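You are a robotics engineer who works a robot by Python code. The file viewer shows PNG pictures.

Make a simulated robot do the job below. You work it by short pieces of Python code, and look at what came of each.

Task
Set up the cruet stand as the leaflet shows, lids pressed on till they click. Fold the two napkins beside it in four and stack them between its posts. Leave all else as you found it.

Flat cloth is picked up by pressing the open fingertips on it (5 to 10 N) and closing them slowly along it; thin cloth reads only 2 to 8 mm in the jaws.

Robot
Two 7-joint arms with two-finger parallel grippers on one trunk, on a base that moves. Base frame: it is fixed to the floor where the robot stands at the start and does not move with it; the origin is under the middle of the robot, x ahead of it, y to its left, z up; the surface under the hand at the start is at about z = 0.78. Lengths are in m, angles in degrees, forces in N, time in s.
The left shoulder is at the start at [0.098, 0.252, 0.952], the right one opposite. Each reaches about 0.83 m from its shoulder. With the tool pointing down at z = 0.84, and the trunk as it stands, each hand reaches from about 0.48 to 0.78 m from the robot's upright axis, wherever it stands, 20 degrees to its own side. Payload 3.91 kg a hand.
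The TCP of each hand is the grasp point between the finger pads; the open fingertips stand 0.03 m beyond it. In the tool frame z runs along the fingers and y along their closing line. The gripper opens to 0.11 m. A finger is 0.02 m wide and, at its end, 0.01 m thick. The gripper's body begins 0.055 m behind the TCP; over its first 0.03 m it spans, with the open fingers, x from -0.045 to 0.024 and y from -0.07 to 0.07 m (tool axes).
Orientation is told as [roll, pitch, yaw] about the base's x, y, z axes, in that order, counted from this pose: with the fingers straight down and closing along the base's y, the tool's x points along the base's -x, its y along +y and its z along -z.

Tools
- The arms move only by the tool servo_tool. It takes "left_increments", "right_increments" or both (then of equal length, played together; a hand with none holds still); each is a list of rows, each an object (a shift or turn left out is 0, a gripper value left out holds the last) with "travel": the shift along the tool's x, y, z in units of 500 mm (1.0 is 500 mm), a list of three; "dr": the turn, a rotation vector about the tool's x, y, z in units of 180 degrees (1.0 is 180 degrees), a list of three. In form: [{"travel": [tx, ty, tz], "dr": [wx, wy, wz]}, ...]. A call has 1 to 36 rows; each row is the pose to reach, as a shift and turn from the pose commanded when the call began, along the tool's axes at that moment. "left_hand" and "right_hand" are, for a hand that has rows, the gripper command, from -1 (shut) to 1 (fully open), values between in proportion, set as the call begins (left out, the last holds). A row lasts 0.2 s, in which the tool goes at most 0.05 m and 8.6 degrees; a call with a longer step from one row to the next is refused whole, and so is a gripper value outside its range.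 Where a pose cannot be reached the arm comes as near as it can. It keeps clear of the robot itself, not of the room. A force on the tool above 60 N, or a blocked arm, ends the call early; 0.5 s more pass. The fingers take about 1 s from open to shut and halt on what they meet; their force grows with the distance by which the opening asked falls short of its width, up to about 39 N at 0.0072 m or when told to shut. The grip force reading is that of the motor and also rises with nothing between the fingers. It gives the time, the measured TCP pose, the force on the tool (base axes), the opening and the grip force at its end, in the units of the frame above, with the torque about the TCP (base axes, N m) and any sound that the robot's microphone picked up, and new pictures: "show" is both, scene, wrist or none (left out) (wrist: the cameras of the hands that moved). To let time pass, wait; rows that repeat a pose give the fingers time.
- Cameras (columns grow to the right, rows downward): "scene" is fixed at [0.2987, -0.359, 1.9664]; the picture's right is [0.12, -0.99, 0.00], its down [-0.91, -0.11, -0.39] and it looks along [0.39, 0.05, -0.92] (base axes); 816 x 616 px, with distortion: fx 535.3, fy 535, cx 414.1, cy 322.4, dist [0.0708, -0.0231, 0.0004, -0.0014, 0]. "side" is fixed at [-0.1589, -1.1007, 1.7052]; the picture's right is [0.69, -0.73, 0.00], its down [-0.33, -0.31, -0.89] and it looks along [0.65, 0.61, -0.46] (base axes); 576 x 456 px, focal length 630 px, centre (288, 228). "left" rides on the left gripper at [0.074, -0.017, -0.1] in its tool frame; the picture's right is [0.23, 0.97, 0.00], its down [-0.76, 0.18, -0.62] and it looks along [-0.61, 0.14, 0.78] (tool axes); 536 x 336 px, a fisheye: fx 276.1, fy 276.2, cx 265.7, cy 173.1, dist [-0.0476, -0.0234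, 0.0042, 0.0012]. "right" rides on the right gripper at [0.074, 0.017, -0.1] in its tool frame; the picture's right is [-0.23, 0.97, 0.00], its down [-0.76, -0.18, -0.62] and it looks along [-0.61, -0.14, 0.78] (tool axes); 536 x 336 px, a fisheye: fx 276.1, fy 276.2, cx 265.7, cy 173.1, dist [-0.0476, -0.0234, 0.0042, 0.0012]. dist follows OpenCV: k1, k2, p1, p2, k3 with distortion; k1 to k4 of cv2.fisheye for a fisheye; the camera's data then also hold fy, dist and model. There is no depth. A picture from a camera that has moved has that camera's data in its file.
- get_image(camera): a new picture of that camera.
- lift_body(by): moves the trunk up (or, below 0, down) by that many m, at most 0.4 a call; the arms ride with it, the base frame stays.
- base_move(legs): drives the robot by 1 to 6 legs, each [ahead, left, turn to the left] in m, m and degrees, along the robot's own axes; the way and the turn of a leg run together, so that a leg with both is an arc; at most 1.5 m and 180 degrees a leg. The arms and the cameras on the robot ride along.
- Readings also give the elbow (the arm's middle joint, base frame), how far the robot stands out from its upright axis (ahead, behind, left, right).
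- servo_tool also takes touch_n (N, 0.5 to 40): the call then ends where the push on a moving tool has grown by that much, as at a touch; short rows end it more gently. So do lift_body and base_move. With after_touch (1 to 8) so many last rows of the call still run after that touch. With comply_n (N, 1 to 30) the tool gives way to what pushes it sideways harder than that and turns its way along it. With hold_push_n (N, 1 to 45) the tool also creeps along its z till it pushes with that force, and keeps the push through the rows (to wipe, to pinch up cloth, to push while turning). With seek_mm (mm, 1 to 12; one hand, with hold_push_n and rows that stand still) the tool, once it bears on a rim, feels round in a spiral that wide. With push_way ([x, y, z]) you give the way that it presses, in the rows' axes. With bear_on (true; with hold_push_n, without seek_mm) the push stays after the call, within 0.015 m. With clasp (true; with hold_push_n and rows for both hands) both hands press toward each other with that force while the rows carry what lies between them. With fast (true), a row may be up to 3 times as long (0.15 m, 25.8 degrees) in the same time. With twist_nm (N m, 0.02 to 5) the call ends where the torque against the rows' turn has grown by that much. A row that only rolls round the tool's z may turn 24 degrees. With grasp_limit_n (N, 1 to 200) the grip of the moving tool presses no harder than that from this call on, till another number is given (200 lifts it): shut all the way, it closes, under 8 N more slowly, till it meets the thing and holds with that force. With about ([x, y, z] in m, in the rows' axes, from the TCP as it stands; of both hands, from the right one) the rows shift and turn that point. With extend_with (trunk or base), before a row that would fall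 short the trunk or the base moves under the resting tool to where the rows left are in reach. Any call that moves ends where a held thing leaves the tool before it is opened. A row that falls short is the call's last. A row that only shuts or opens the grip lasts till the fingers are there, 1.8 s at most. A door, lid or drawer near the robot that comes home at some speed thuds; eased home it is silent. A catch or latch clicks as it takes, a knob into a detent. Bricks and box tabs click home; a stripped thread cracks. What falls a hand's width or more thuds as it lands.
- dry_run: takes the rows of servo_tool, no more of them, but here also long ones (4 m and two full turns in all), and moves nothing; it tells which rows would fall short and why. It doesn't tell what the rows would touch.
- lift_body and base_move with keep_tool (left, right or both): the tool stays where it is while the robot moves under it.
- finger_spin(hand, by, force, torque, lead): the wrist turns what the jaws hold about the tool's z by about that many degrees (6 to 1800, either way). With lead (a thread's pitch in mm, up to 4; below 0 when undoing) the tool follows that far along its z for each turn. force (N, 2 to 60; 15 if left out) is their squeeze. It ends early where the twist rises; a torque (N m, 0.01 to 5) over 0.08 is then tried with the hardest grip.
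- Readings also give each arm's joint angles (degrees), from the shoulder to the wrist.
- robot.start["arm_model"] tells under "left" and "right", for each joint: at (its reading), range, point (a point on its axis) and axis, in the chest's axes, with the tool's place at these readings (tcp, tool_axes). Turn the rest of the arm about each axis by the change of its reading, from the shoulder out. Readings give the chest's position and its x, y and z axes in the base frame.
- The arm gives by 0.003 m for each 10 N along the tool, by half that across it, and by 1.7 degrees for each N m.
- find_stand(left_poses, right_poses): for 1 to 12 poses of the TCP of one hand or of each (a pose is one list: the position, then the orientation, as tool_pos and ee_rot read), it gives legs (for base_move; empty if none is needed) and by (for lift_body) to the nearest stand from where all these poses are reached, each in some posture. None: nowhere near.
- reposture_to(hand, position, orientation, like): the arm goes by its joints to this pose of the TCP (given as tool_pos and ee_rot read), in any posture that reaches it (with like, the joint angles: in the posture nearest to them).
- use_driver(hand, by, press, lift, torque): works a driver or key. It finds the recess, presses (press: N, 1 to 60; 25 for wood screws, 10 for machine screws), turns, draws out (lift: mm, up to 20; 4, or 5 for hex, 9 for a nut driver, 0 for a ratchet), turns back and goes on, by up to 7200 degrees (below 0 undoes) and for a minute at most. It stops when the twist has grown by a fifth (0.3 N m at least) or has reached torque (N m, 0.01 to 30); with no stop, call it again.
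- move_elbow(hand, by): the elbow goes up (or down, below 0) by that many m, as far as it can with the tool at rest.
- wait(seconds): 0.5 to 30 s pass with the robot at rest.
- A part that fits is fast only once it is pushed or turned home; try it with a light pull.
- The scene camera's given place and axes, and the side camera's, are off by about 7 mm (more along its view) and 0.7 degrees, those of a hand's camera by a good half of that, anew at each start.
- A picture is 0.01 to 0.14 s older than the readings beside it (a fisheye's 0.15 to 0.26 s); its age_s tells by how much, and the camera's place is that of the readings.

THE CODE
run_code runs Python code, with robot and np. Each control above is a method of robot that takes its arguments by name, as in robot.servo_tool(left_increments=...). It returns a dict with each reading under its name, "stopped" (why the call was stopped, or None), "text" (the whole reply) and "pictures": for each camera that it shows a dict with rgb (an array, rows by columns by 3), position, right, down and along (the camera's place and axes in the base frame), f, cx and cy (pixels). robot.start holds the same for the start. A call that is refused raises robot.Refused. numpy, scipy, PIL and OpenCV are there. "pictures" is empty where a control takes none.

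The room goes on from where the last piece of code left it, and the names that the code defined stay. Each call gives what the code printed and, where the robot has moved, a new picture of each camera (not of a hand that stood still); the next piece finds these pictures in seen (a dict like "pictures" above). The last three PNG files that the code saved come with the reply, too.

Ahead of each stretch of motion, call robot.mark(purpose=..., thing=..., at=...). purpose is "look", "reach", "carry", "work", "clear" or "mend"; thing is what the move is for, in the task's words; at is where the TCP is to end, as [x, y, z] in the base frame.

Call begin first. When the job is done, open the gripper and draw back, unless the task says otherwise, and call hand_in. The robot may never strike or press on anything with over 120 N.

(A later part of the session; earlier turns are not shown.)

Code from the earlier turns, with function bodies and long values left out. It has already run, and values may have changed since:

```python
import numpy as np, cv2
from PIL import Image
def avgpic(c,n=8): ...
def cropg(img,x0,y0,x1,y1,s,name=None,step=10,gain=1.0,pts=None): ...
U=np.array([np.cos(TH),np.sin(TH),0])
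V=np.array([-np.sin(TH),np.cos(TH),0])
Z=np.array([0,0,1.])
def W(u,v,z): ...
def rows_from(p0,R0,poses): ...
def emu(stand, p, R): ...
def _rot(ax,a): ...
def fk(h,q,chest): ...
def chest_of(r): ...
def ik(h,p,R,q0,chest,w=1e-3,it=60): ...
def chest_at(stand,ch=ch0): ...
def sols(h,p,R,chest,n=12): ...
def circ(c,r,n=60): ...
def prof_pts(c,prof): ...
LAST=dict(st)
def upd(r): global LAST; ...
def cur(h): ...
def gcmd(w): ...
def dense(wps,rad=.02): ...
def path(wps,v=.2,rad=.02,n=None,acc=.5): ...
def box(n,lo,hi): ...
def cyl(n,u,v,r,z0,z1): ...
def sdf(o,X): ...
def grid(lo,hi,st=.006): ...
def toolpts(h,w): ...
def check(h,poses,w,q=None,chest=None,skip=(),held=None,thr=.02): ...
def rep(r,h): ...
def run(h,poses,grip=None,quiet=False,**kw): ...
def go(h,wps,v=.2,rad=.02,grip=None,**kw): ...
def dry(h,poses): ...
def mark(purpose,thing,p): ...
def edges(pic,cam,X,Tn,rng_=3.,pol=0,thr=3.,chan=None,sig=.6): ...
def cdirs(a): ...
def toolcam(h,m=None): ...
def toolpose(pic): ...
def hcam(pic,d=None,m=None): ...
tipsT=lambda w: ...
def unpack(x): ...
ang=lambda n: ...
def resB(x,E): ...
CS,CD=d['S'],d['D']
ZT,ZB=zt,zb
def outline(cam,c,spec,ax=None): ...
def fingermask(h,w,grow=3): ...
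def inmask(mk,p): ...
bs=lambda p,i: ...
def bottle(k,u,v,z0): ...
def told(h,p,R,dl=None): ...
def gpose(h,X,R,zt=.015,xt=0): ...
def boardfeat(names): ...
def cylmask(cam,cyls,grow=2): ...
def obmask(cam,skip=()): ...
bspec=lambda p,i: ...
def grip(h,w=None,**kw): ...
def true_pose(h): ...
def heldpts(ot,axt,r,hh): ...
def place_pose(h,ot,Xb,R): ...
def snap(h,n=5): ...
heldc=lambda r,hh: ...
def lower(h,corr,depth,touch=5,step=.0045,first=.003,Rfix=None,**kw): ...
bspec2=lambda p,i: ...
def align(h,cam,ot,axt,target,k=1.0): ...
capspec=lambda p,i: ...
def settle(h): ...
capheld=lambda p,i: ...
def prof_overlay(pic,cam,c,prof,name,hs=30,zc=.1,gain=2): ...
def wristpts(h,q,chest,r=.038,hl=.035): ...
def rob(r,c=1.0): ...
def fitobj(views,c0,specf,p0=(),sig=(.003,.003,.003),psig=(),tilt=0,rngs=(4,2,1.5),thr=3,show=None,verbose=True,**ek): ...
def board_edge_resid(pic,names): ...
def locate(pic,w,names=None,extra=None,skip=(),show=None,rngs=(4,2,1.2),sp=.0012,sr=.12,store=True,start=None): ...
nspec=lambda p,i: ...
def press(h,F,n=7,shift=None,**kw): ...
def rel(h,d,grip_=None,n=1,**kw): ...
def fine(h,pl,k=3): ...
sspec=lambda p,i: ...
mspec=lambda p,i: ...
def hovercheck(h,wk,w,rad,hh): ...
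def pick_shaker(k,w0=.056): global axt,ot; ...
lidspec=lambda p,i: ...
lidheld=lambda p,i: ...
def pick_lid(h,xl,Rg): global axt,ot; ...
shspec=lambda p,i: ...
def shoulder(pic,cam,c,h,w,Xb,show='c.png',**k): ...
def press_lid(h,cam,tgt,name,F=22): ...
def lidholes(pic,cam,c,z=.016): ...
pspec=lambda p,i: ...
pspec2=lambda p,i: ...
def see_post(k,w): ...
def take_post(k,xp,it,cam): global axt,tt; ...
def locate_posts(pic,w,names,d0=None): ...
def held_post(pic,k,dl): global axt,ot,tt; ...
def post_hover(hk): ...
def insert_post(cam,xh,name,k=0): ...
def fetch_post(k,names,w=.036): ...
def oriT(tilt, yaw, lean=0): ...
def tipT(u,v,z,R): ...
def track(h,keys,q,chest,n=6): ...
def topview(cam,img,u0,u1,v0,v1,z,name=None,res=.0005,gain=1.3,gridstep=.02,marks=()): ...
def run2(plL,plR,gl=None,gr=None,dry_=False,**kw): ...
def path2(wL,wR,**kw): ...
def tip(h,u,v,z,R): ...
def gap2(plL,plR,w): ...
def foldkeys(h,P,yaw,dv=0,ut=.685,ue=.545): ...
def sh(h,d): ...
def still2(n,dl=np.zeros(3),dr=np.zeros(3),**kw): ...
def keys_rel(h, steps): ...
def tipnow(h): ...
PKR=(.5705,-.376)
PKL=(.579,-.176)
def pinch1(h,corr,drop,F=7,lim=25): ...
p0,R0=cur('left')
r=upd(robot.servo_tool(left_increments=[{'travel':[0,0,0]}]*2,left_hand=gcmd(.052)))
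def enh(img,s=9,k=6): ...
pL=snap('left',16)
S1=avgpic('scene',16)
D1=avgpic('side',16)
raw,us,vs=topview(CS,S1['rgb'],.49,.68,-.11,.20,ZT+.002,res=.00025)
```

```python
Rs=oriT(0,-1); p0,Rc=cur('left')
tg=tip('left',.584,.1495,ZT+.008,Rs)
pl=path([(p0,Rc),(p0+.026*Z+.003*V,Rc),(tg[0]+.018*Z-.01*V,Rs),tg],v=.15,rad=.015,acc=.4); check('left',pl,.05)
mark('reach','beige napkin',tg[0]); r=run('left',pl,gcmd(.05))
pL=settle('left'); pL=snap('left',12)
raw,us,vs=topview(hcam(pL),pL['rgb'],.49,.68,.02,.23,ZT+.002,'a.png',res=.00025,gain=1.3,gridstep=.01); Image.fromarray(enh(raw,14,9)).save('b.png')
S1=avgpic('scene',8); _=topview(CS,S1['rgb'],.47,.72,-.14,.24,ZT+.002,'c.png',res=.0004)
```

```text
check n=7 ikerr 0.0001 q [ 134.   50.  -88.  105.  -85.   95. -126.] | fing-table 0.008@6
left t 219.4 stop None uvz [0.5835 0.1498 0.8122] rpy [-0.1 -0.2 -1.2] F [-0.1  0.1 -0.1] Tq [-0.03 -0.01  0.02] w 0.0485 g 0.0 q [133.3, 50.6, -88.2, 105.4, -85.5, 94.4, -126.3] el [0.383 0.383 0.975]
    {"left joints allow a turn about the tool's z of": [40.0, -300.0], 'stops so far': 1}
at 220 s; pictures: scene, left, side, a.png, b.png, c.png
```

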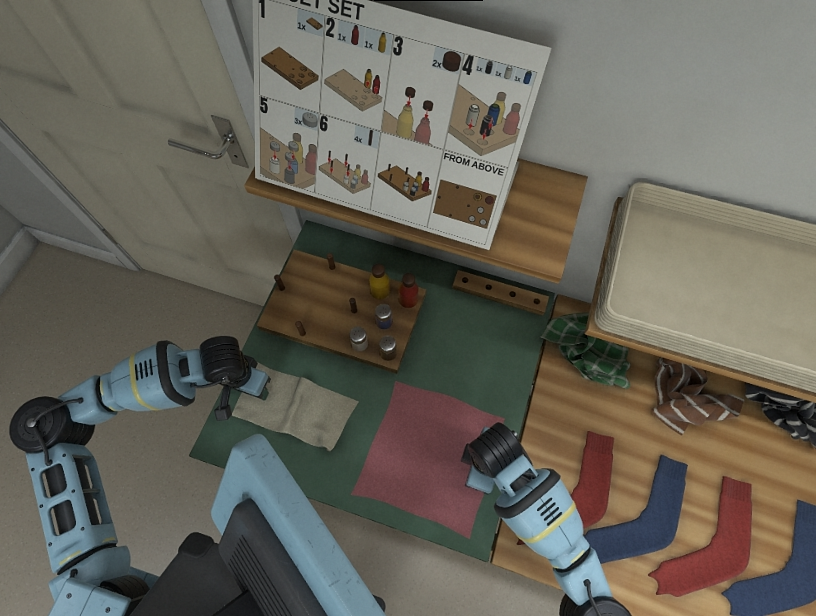

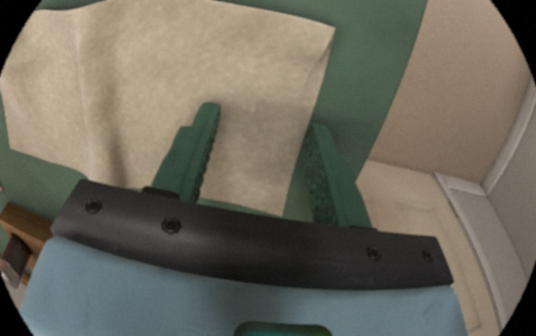

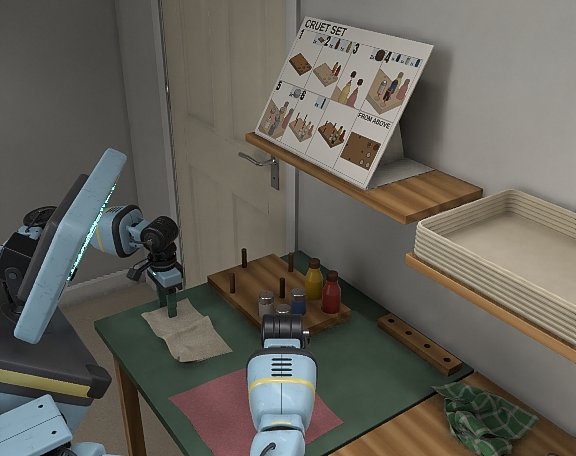

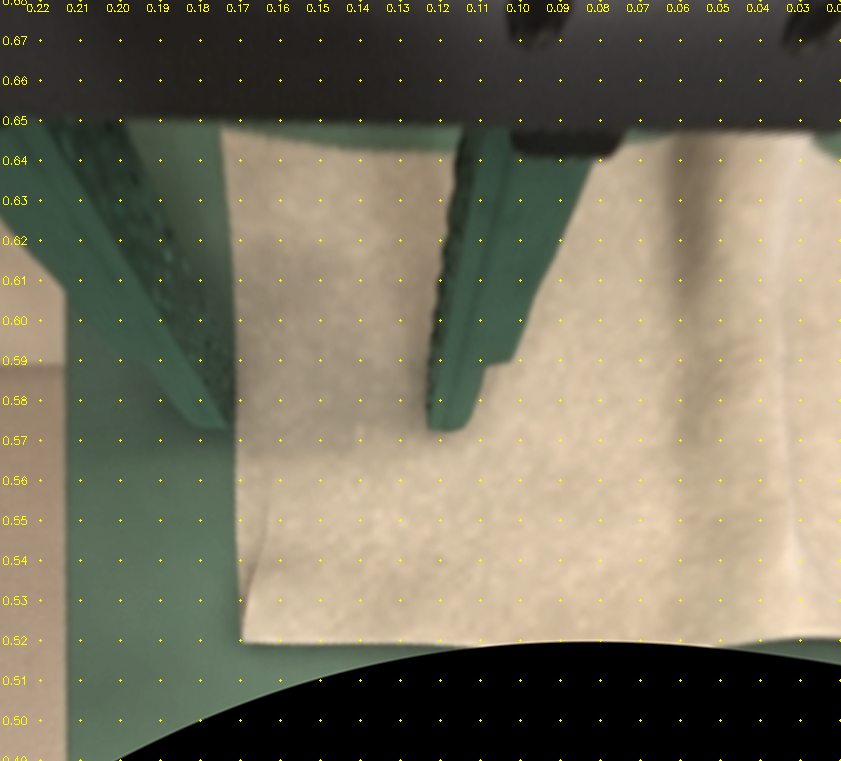

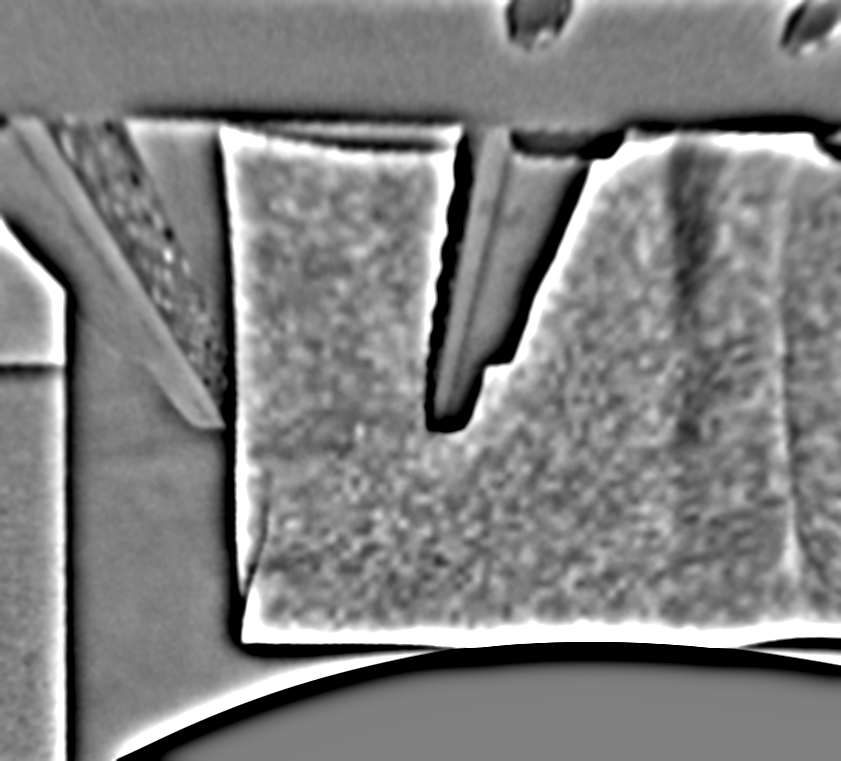

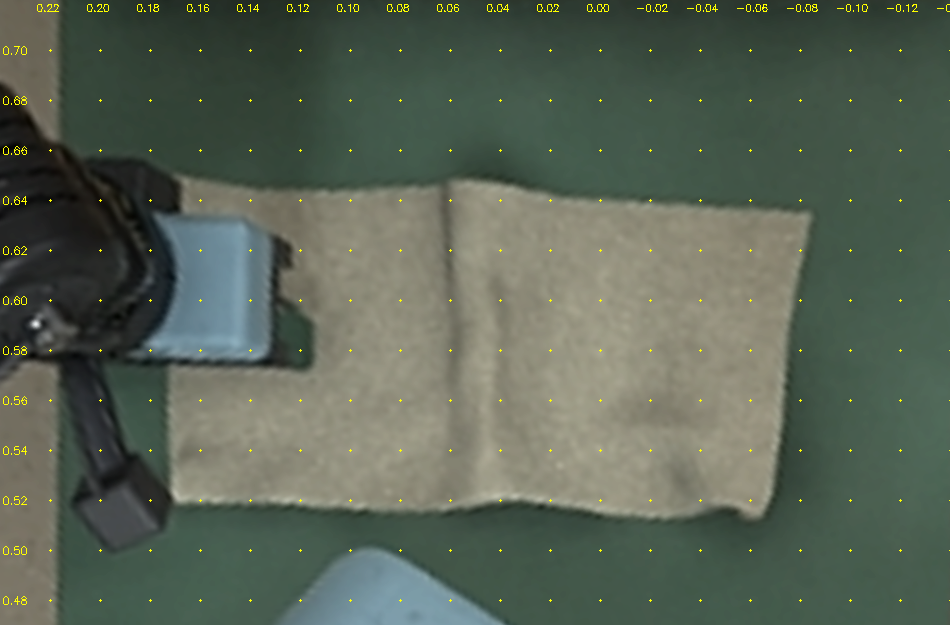

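```python
def hp(h,d,n=2,w='keep',F=7,**kw):
    s=np.array(sh(h,d)); a={h+'_increments':[{'travel':[float(x) for x in s*min(1,(i+1))]} for i in range(n)]}
    if w!='keep': a[h+'_hand']=-1 if w is None else gcmd(w)
    r=upd(robot.servo_tool(**a,hold_push_n=F,**kw)); rep(r,h); return r
Y=cur('left')[1][:,1].copy(); Y[2]=0
mark('work','beige napkin',cur('left')[0]-.016*Y-.002*Z)
r=hp('left',.001*Y,4)
r=hp('left',-.003*Y,2,.034)
pL=snap('left',6); _=cropg(pL['rgb'],150,0,400,230,4,'a.png',step=20,gain=1.3); _=topview(hcam(pL),pL['rgb'],.49,.68,.02,.23,ZT+.002,'b.png',res=.00025,gain=1.3,gridstep=.01)
```

```text
left t 220.9 stop None uvz [0.5835 0.1499 0.8099] rpy [-0.2 -0.4 -1.1] F [ 0.  -1.5  8.3] Tq [-0.   -0.04  0.02] w 0.0485 g 0.0 q [132.9, 50.8, -88.2, 105.5, -85.9, 94.1, -126.4] el [0.382 0.384 0.974]
    {'left_mean force': [-0.19, -1.27, 6.74], 'right_mean force': [-0.28, 0.18, -0.07], "left joints allow a turn about the tool's z of": [40.0, -300.0], 'stops so far': 1}
left t 221.7 stop None uvz [0.5838 0.1476 0.8101] rpy [-0.1 -0.3 -1. ] F [-0.1  3.4  7.1] Tq [-0.01  0.01  0.01] w 0.0327 g 0.1 q [132.9, 50.4, -88.1, 105.5, -85.8, 94.2, -125.9] el [0.383 0.382 0.974]
    {"left joints allow a turn about the tool's z of": [40.0, -300.0], 'stops so far': 1}
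 settled by mm [-0.2  0.3  0.2] deg 0.19
at 222 s; pictures: scene, left, side, a.png, b.png
```

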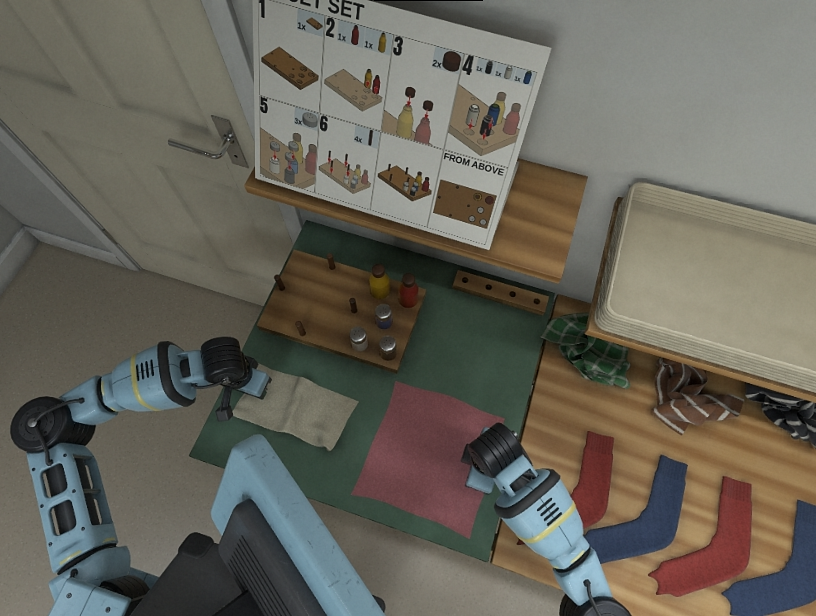

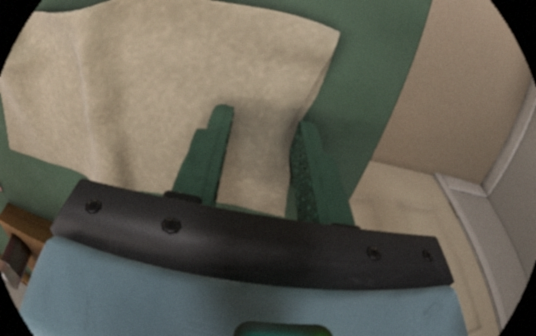

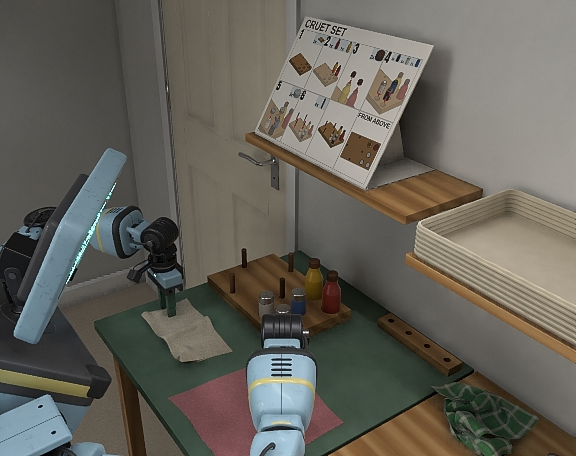

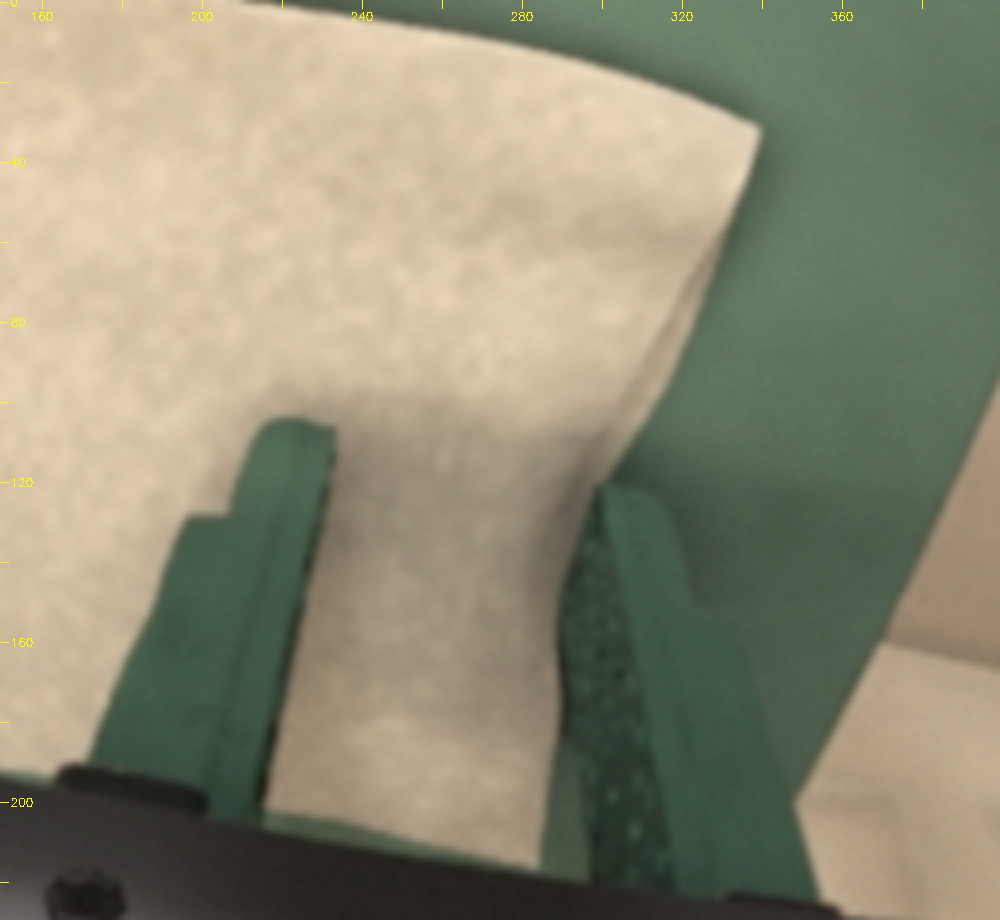

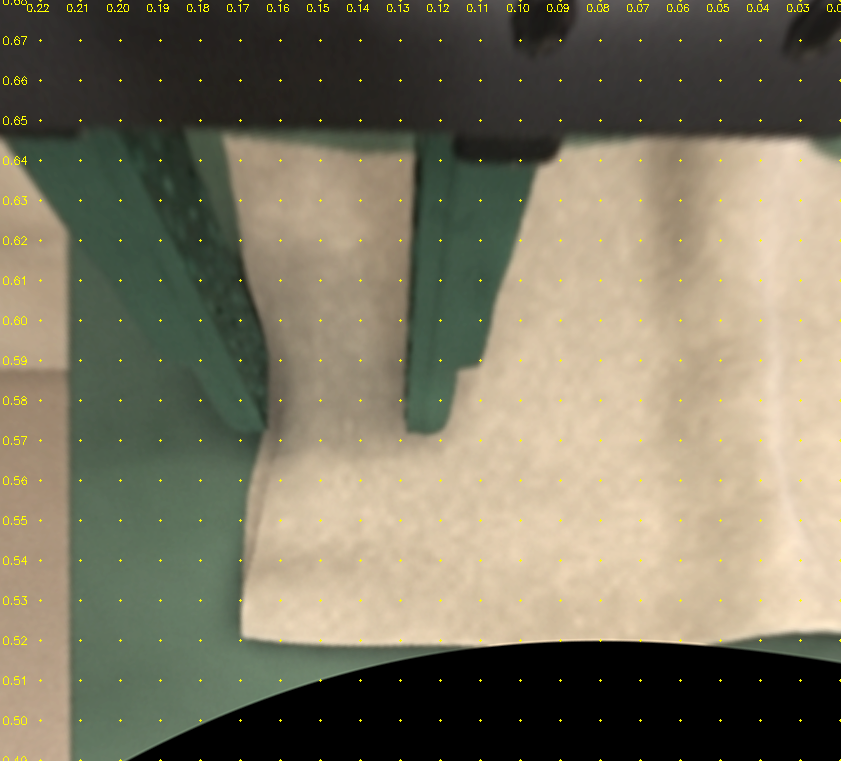

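```python
r=hp('left',-.0068*Y,2,.018)
pL1=snap('left',6)
r=hp('left',-.007*Y,3,None,grasp_limit_n=200)
pL=snap('left',6)
Image.fromarray(np.hstack([cropg(p['rgb'],170,0,380,230,4,step=20,gain=1.3) for p in(pL1,pL)])).save('a.png'); _=topview(hcam(pL),pL['rgb'],.49,.68,.02,.23,ZT+.002,'b.png',res=.00025,gain=1.3,gridstep=.01)
D1=avgpic('side',10); _=cropg(D1['rgb'],135,285,245,370,11,'c.png',step=20,gain=1.6)
```

```text
left t 222.4 stop None uvz [0.5839 0.1407 0.8101] rpy [-0.2 -0.2 -0.8] F [0.  1.8 7. ] Tq [0.05 0.01 0.01] w 0.0175 g 0.5 q [132.8, 49.5, -88.0, 105.3, -85.7, 94.2, -124.9] el [0.388 0.378 0.974]
    {"left joints allow a turn about the tool's z of": [40.0, -300.0], 'stops so far': 1}
left t 223.3 stop None uvz [0.5839 0.1358 0.8102] rpy [-0.2  0.  -0.6] F [-0.5  4.7  7.3] Tq [ 0.15 -0.06  0.05] w 0.0026 g 27.7 q [132.7, 48.7, -87.9, 105.2, -85.6, 94.3, -124.2] el [0.391 0.375 0.974]
    {'left_mean force': [0.76, 4.44, 7.94], 'right_mean force': [-0.24, 0.21, -0.11], "left joints allow a turn about the tool's z of": [40.0, -290.0], 'stops so far': 1}
 settled by mm [-0.2  0.2  0.3] deg 0.1
at 223 s; pictures: scene, left, side, a.png, b.png, c.png
```

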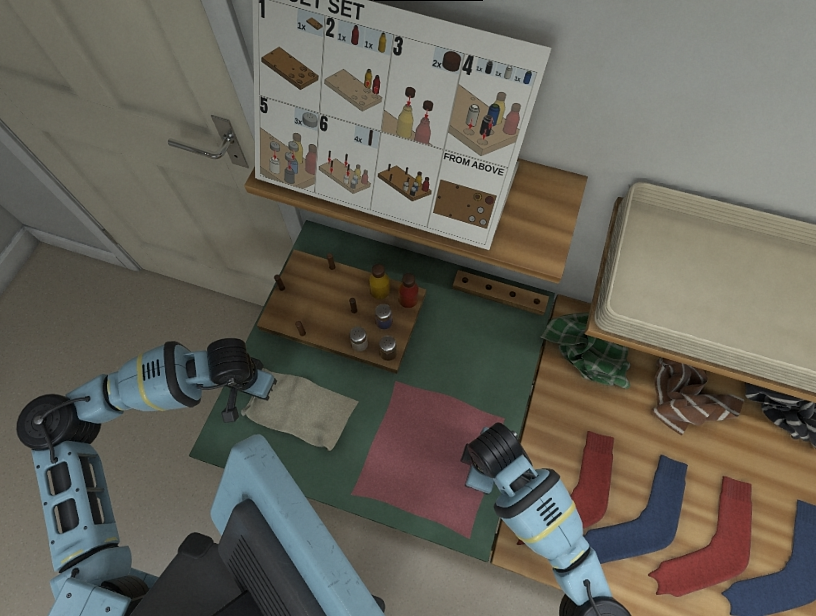

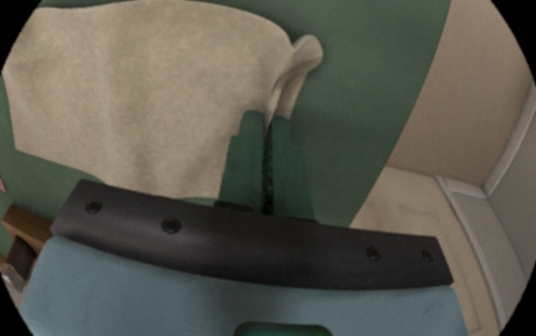

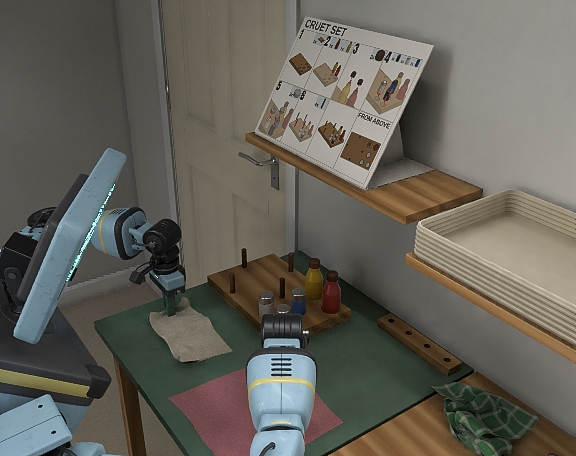

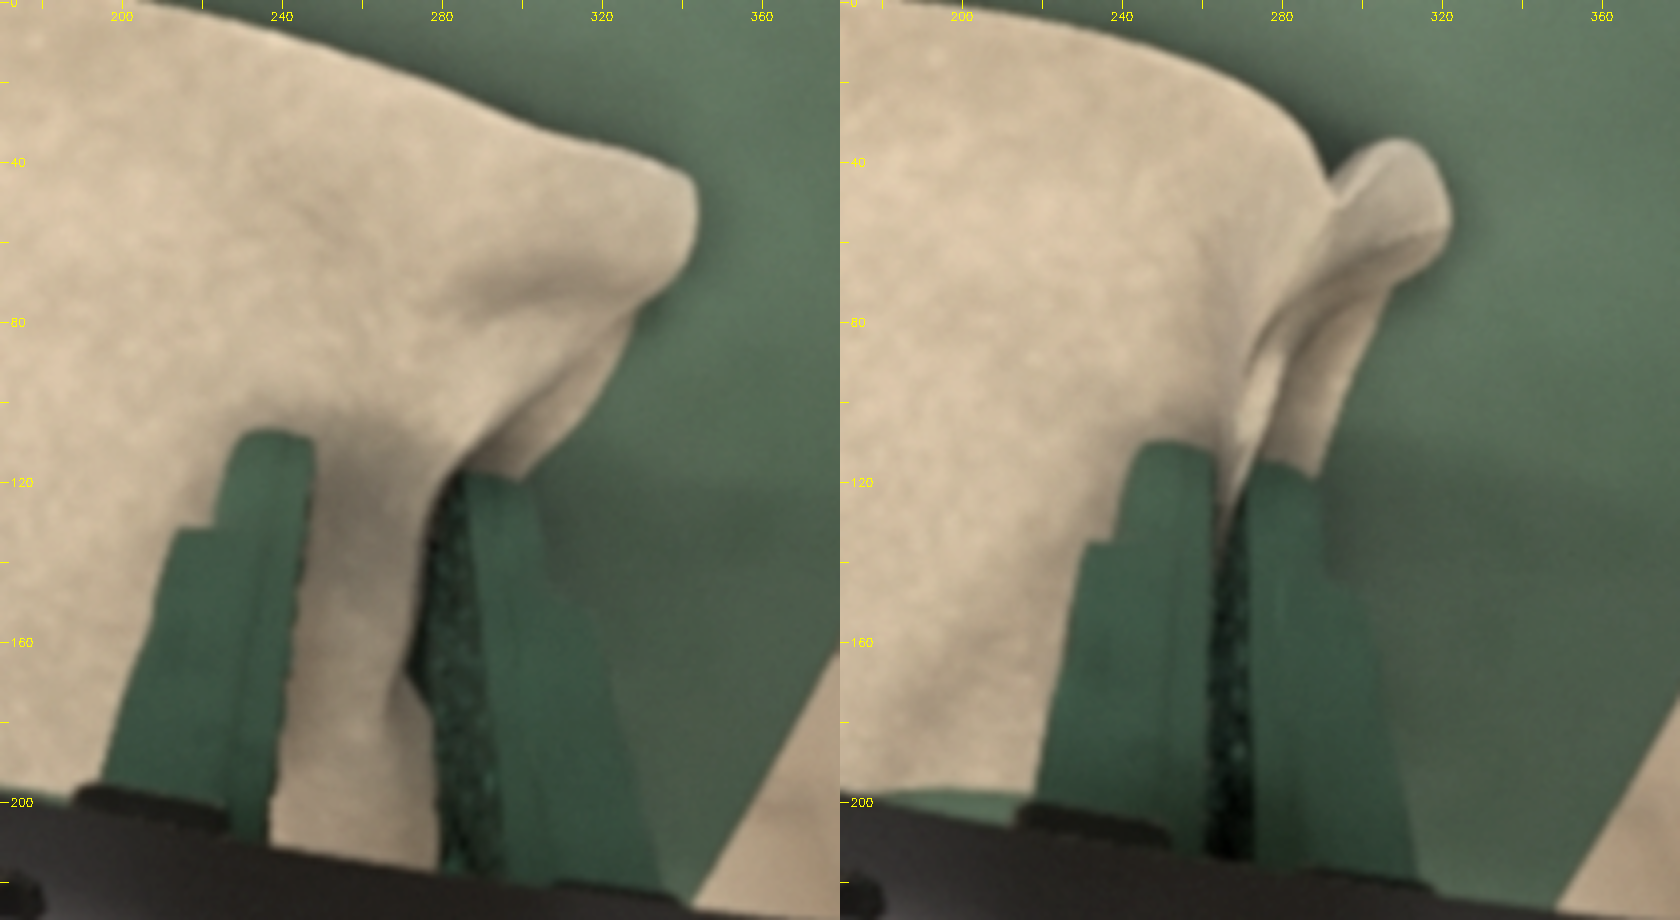

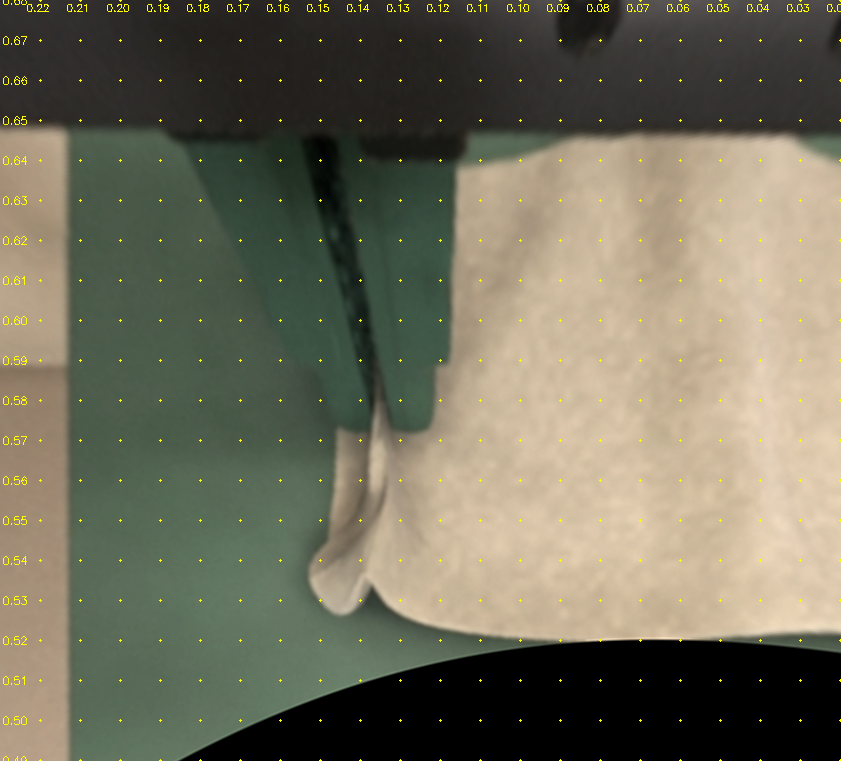

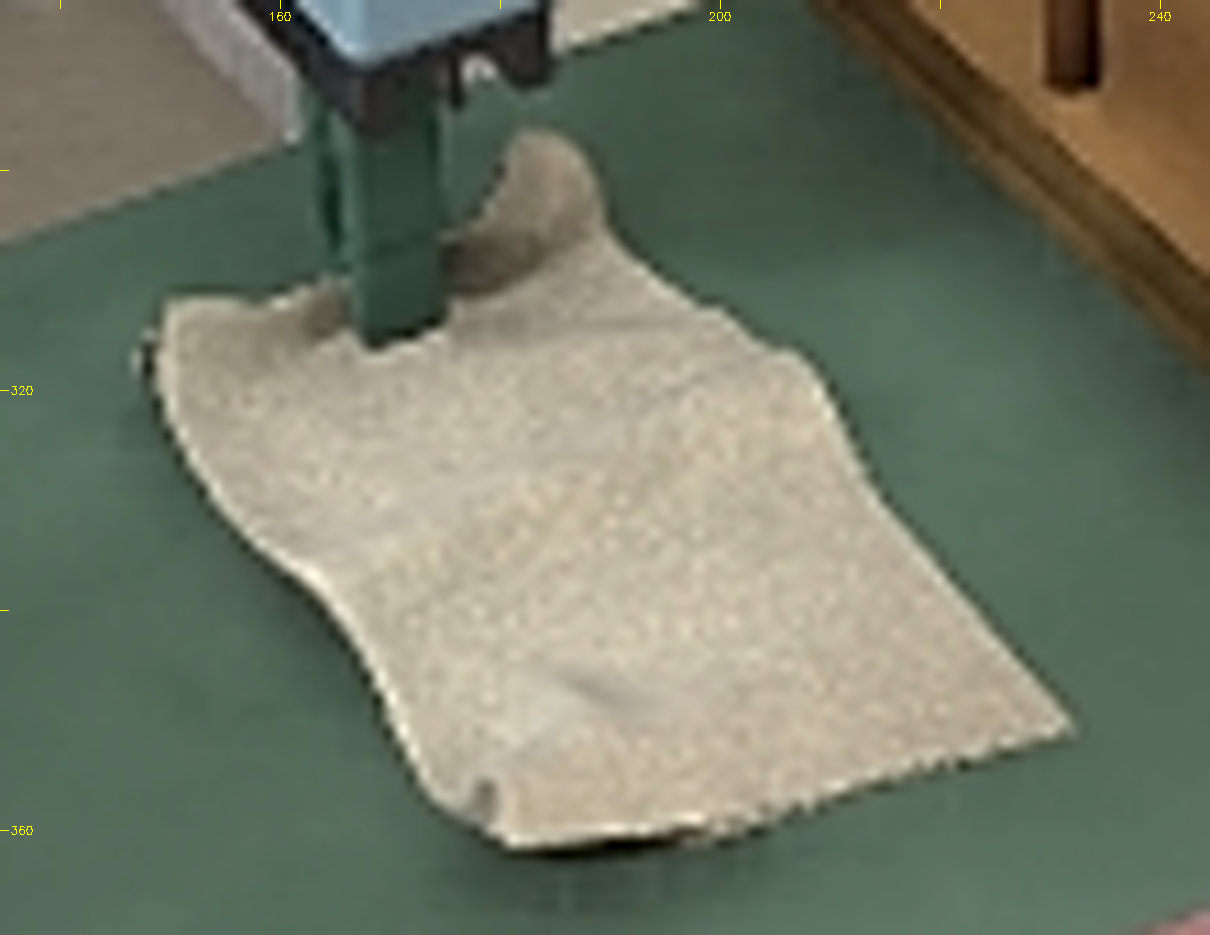

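```python
p0,Rc=cur('left'); pe=p0+.085*Z-.03*V+.004*U
mark('work','beige napkin',pe); r=run('left',path([(p0,Rc),(p0+.03*Z-.003*V,Rc),(pe,Rc)],v=.1,rad=.02,acc=.25))
pL=settle('left'); _=cropg(pL['rgb'],60,0,400,230,4,'a.png',step=20,gain=1.3)
D1=avgpic('side',10); _=cropg(D1['rgb'],125,255,255,375,9,'b.png',step=20,gain=1.6); S1=avgpic('scene',8); _=cropg(S1['rgb'],210,330,380,470,7,'c.png',step=20,gain=1.5)
```

```text
left t 225.2 stop None uvz [0.5877 0.1036 0.8926] rpy [-0.3  0.  -0.7] F [ 0.3 -0.4  0.2] Tq [0.05 0.05 0.02] w 0.0026 g 28.1 q [139.4, 42.1, -82.9, 99.9, -78.9, 102.6, -121.3] el [0.41  0.346 1.009]
    {"left joints allow a turn about the tool's z of": [50.0, -300.0], 'stops so far': 1}
 settled by mm [-0.2  0.   0.2] deg 0.16
at 226 s; pictures: scene, left, side, a.png, b.png, c.png
```

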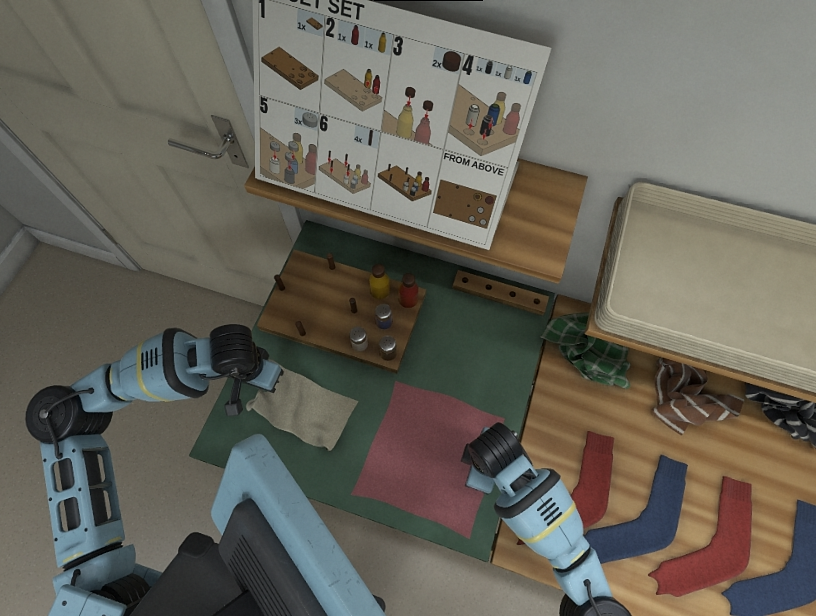

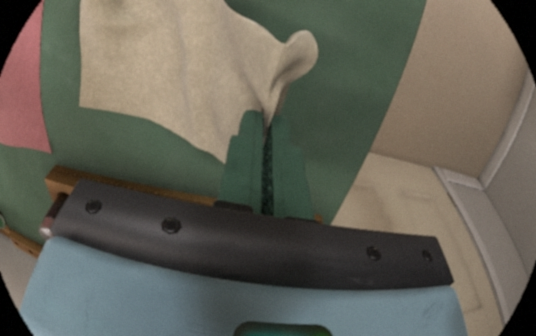

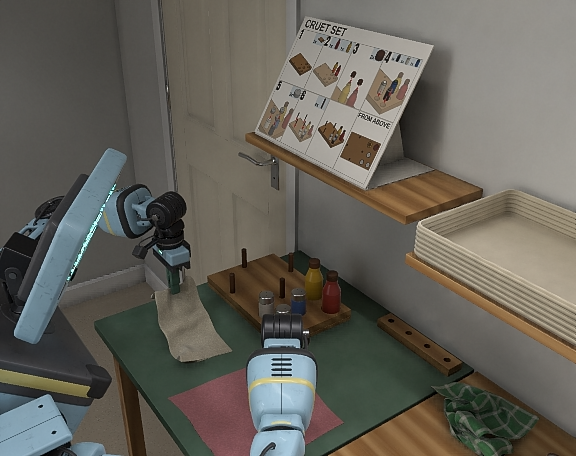

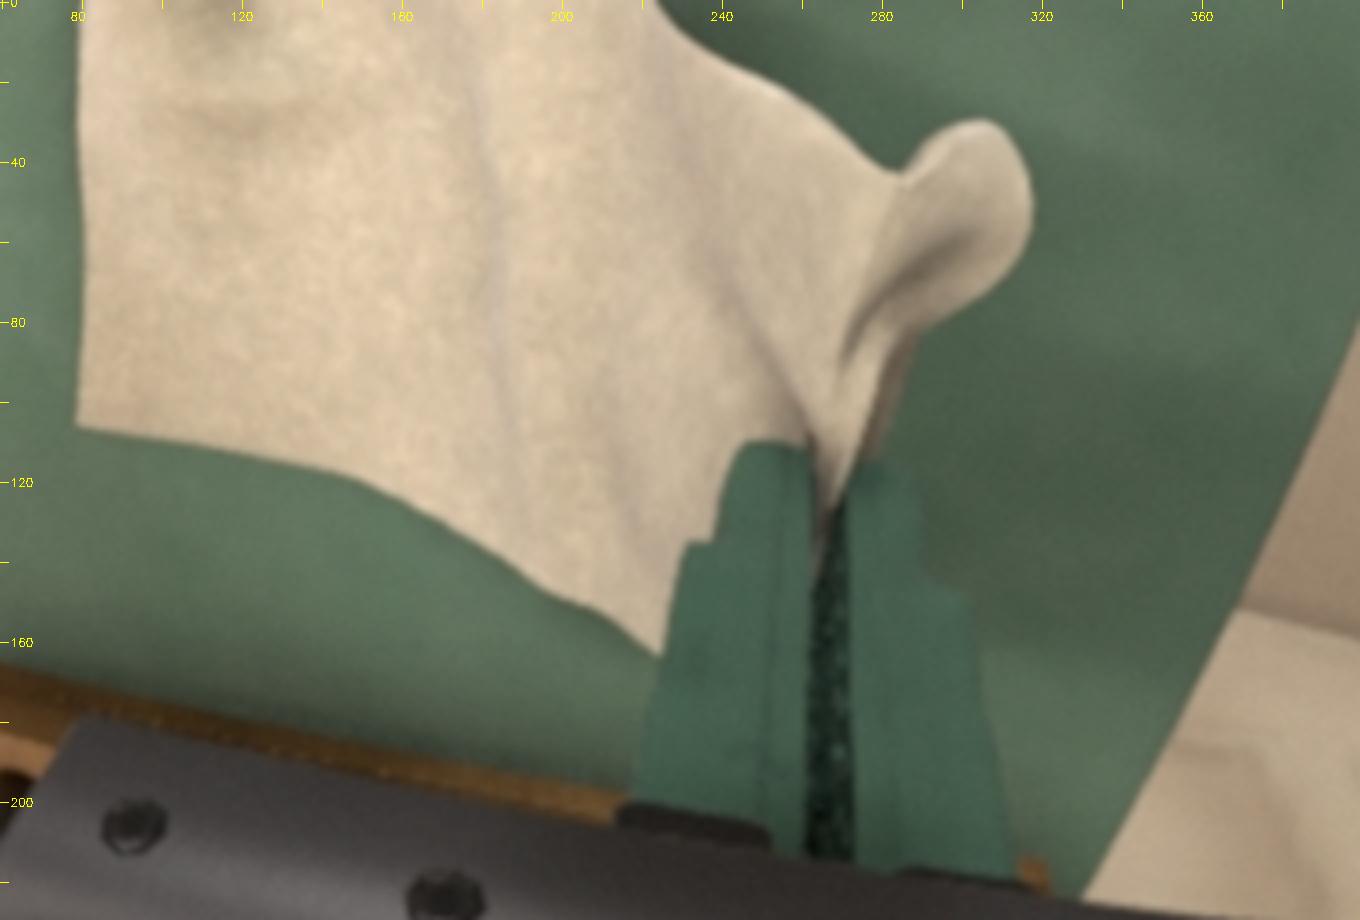

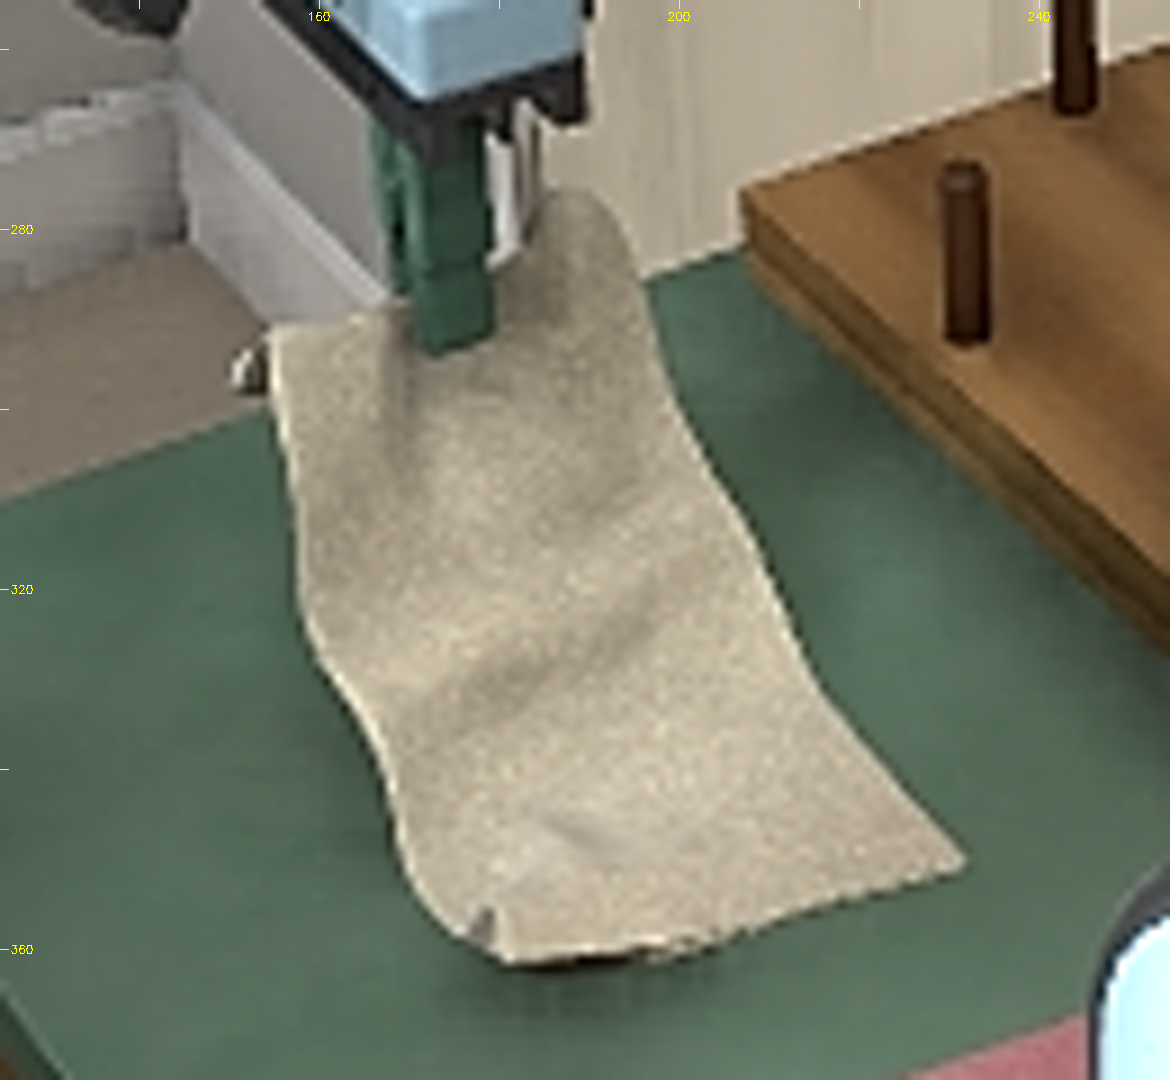

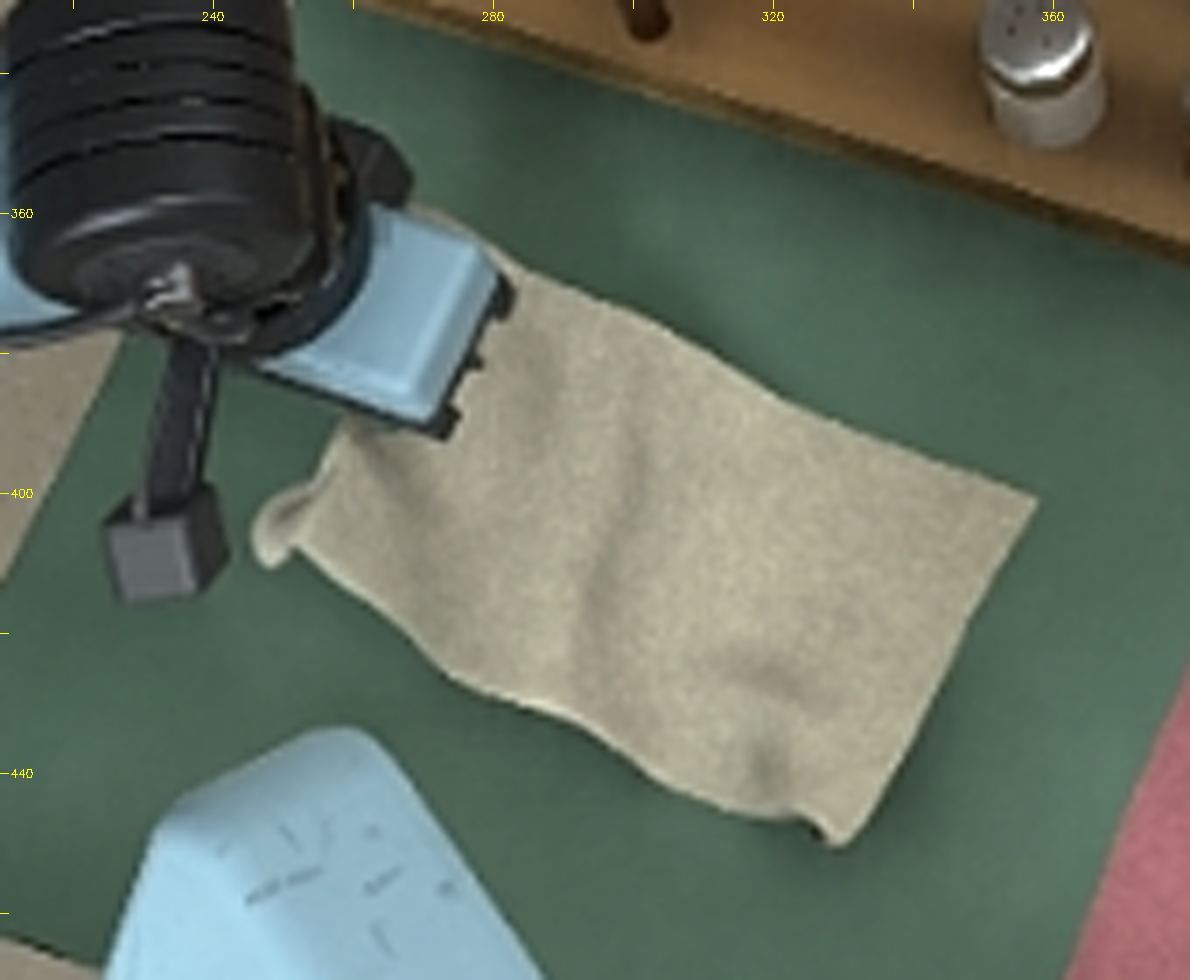

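```python
VC=.091
wps=[cur('left'),tip('left',.595,.065,.96,oriT(4,8)),tip('left',.615,.065,1.04,oriT(14,45)),tip('left',.675,VC,1.108,oriT(26,90))]
pl=path(wps,v=.18,rad=.04,acc=.3); print(len(pl)); q1=check('left',fine('left',pl),.004); dry('left',pl)
wU=[wps[-1],tip('left',.755,VC,1.108,oriT(28,90)),tip('left',.775,VC,1.03,oriT(30,90)),tip('left',.82,VC,1.0,oriT(32,90)),tip('left',.89,VC,.915,oriT(30,90)),tip('left',.84,VC,.875,oriT(20,90)),tip('left',.811,VC,.828,oriT(10,90))]
pU=path(wU,v=.1,rad=.015,acc=.3); print(len(pU)); check('left',pU,.004,q=q1,thr=.04); dry('left',(pl+pU)[1::2])
ch=chest_of(LAST)
for q,e in track('left',wU,q1,ch): print(q.round(0),round(e,4))
```

```text
20
 check n=60 ikerr 0.0000 q [164.  28. -83.  71. -86. 104. -46.] | 
every row is in reach
24
 check n=24 ikerr 0.0079 q [ 136.   -4.  -54.    3. -126.   91.  -84.] | fing-board 0.017@23, fing-PF 0.033@23, body-PF 0.035@23, body-shelf 0.038@11, wrist-shelf 0.040@16
every row is in reach
[161.  17. -85.  46. -91.  98. -61.] 0.0
[154.  24. -87.  61. -94.  89. -53.] 0.0
[150.  19. -88.  51. -96.  83. -58.] 0.0
[142.  -8. -88.   3. -92.  73. -89.] 0.0071
[140.  -4. -83.   3. -98.  84. -84.] 0.008
[ 135.   -5.  -17.    3. -163.   91.  -85.] 0.0069
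at 226 s; pictures: scene, side
```

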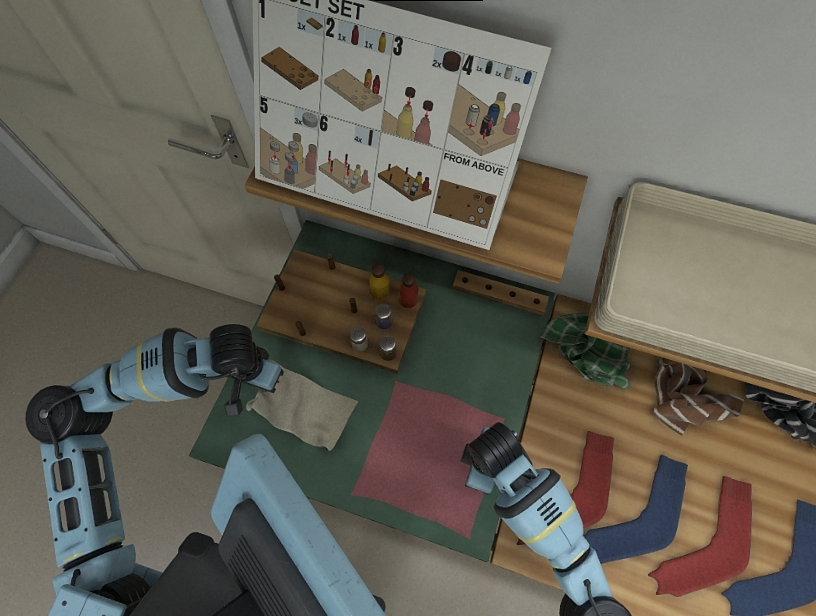

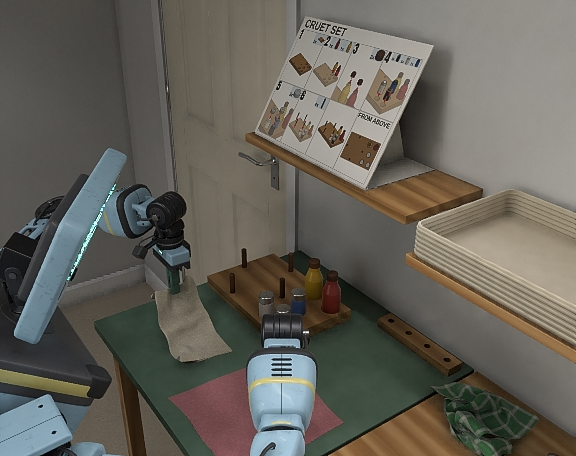

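```python
for u0 in (.10,.12):
    ch=chest_at((u0,-.109,0)); print('u0',u0)
    for q,e in track('left',wU,q1,ch): print('  U',q.round(0),round(e,4))
    for h,P in (('left',PKL),('right',PKR)):
        q0=np.array(LAST[h+'_joint angles']); ks=[fk(h,q0,ch)[:2],tip(h,*P,ZT,oriT(0,88.6)),tip(h,P[0]+.118,P[1]+.11,ZT+.132,oriT(8,88.6)),tip(h,P[0]-.03,P[1]+.11,ZT+.011,oriT(20,88.6)),tip(h,P[0]-.05,P[1]+.11,ZT+.02,oriT(8,88.6))]
        for q,e in track(h,ks,q0,ch): print('  ',h,q.round(0),round(e,4))
```

```text
u0 0.1
  U [163.  25. -84.  64. -89. 101. -51.] 0.0
  U [156.  31. -86.  76. -93.  92. -45.] 0.0
  U [152.  28. -87.  70. -97.  86. -48.] 0.0
  U [143.  19. -90.  51. -98.  77. -58.] 0.0
  U [141.  24. -90.  60. -94.  84. -53.] 0.0
  U [138.  24. -91.  60. -90.  89. -54.] 0.0001
   left [137.   3. -92.  89. -81.  88.  -5.] 0.0
   left [148.  14. -88.  76. -80.  97. -28.] 0.0
   left [143.  22. -96. 125. -98.  87.  12.] 0.0
   left [142.  22. -92. 120. -85.  88.   6.] 0.0
   right [128.  58. -81. 119.  94. -98. -28.] 0.0
   right [ 141.   30.  -78.   88.   94. -105.  -30.] 0.0
   right [131.  45. -83. 138.  78. -95.   3.] 0.0
   right [132.  44. -81. 132.  92. -97.  -0.] 0.0
u0 0.12
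  U [163.  28. -83.  70. -88. 102. -47.] 0.0
  U [156.  33. -85.  82. -92.  93. -42.] 0.0
  U [152.  31. -87.  76. -96.  87. -45.] 0.0
  U [143.  24. -90.  60. -99.  78. -53.] 0.0
  U [142.  27. -90.  68. -94.  85. -49.] 0.0
  U [138.  27. -91.  68. -90.  89. -49.] 0.0001
   left [138.   3. -92.  93. -81.  88.  -2.] 0.0
   left [148.  15. -88.  81. -80.  97. -25.] 0.0
   left [144.  21. -95. 129. -97.  87.  16.] 0.0
   left [143.  22. -91. 124. -84.  87.  10.] 0.0
   right [128.  60. -81. 124.  95. -98. -25.] 0.0
   right [ 141.   32.  -77.   93.   95. -105.  -27.] 0.0
   right [132.  45. -83. 142.  79. -96.   7.] 0.0
   right [133.  44. -80. 136.  93. -97.   3.] 0.0
at 226 s; pictures: none, as the robot has not moved
```

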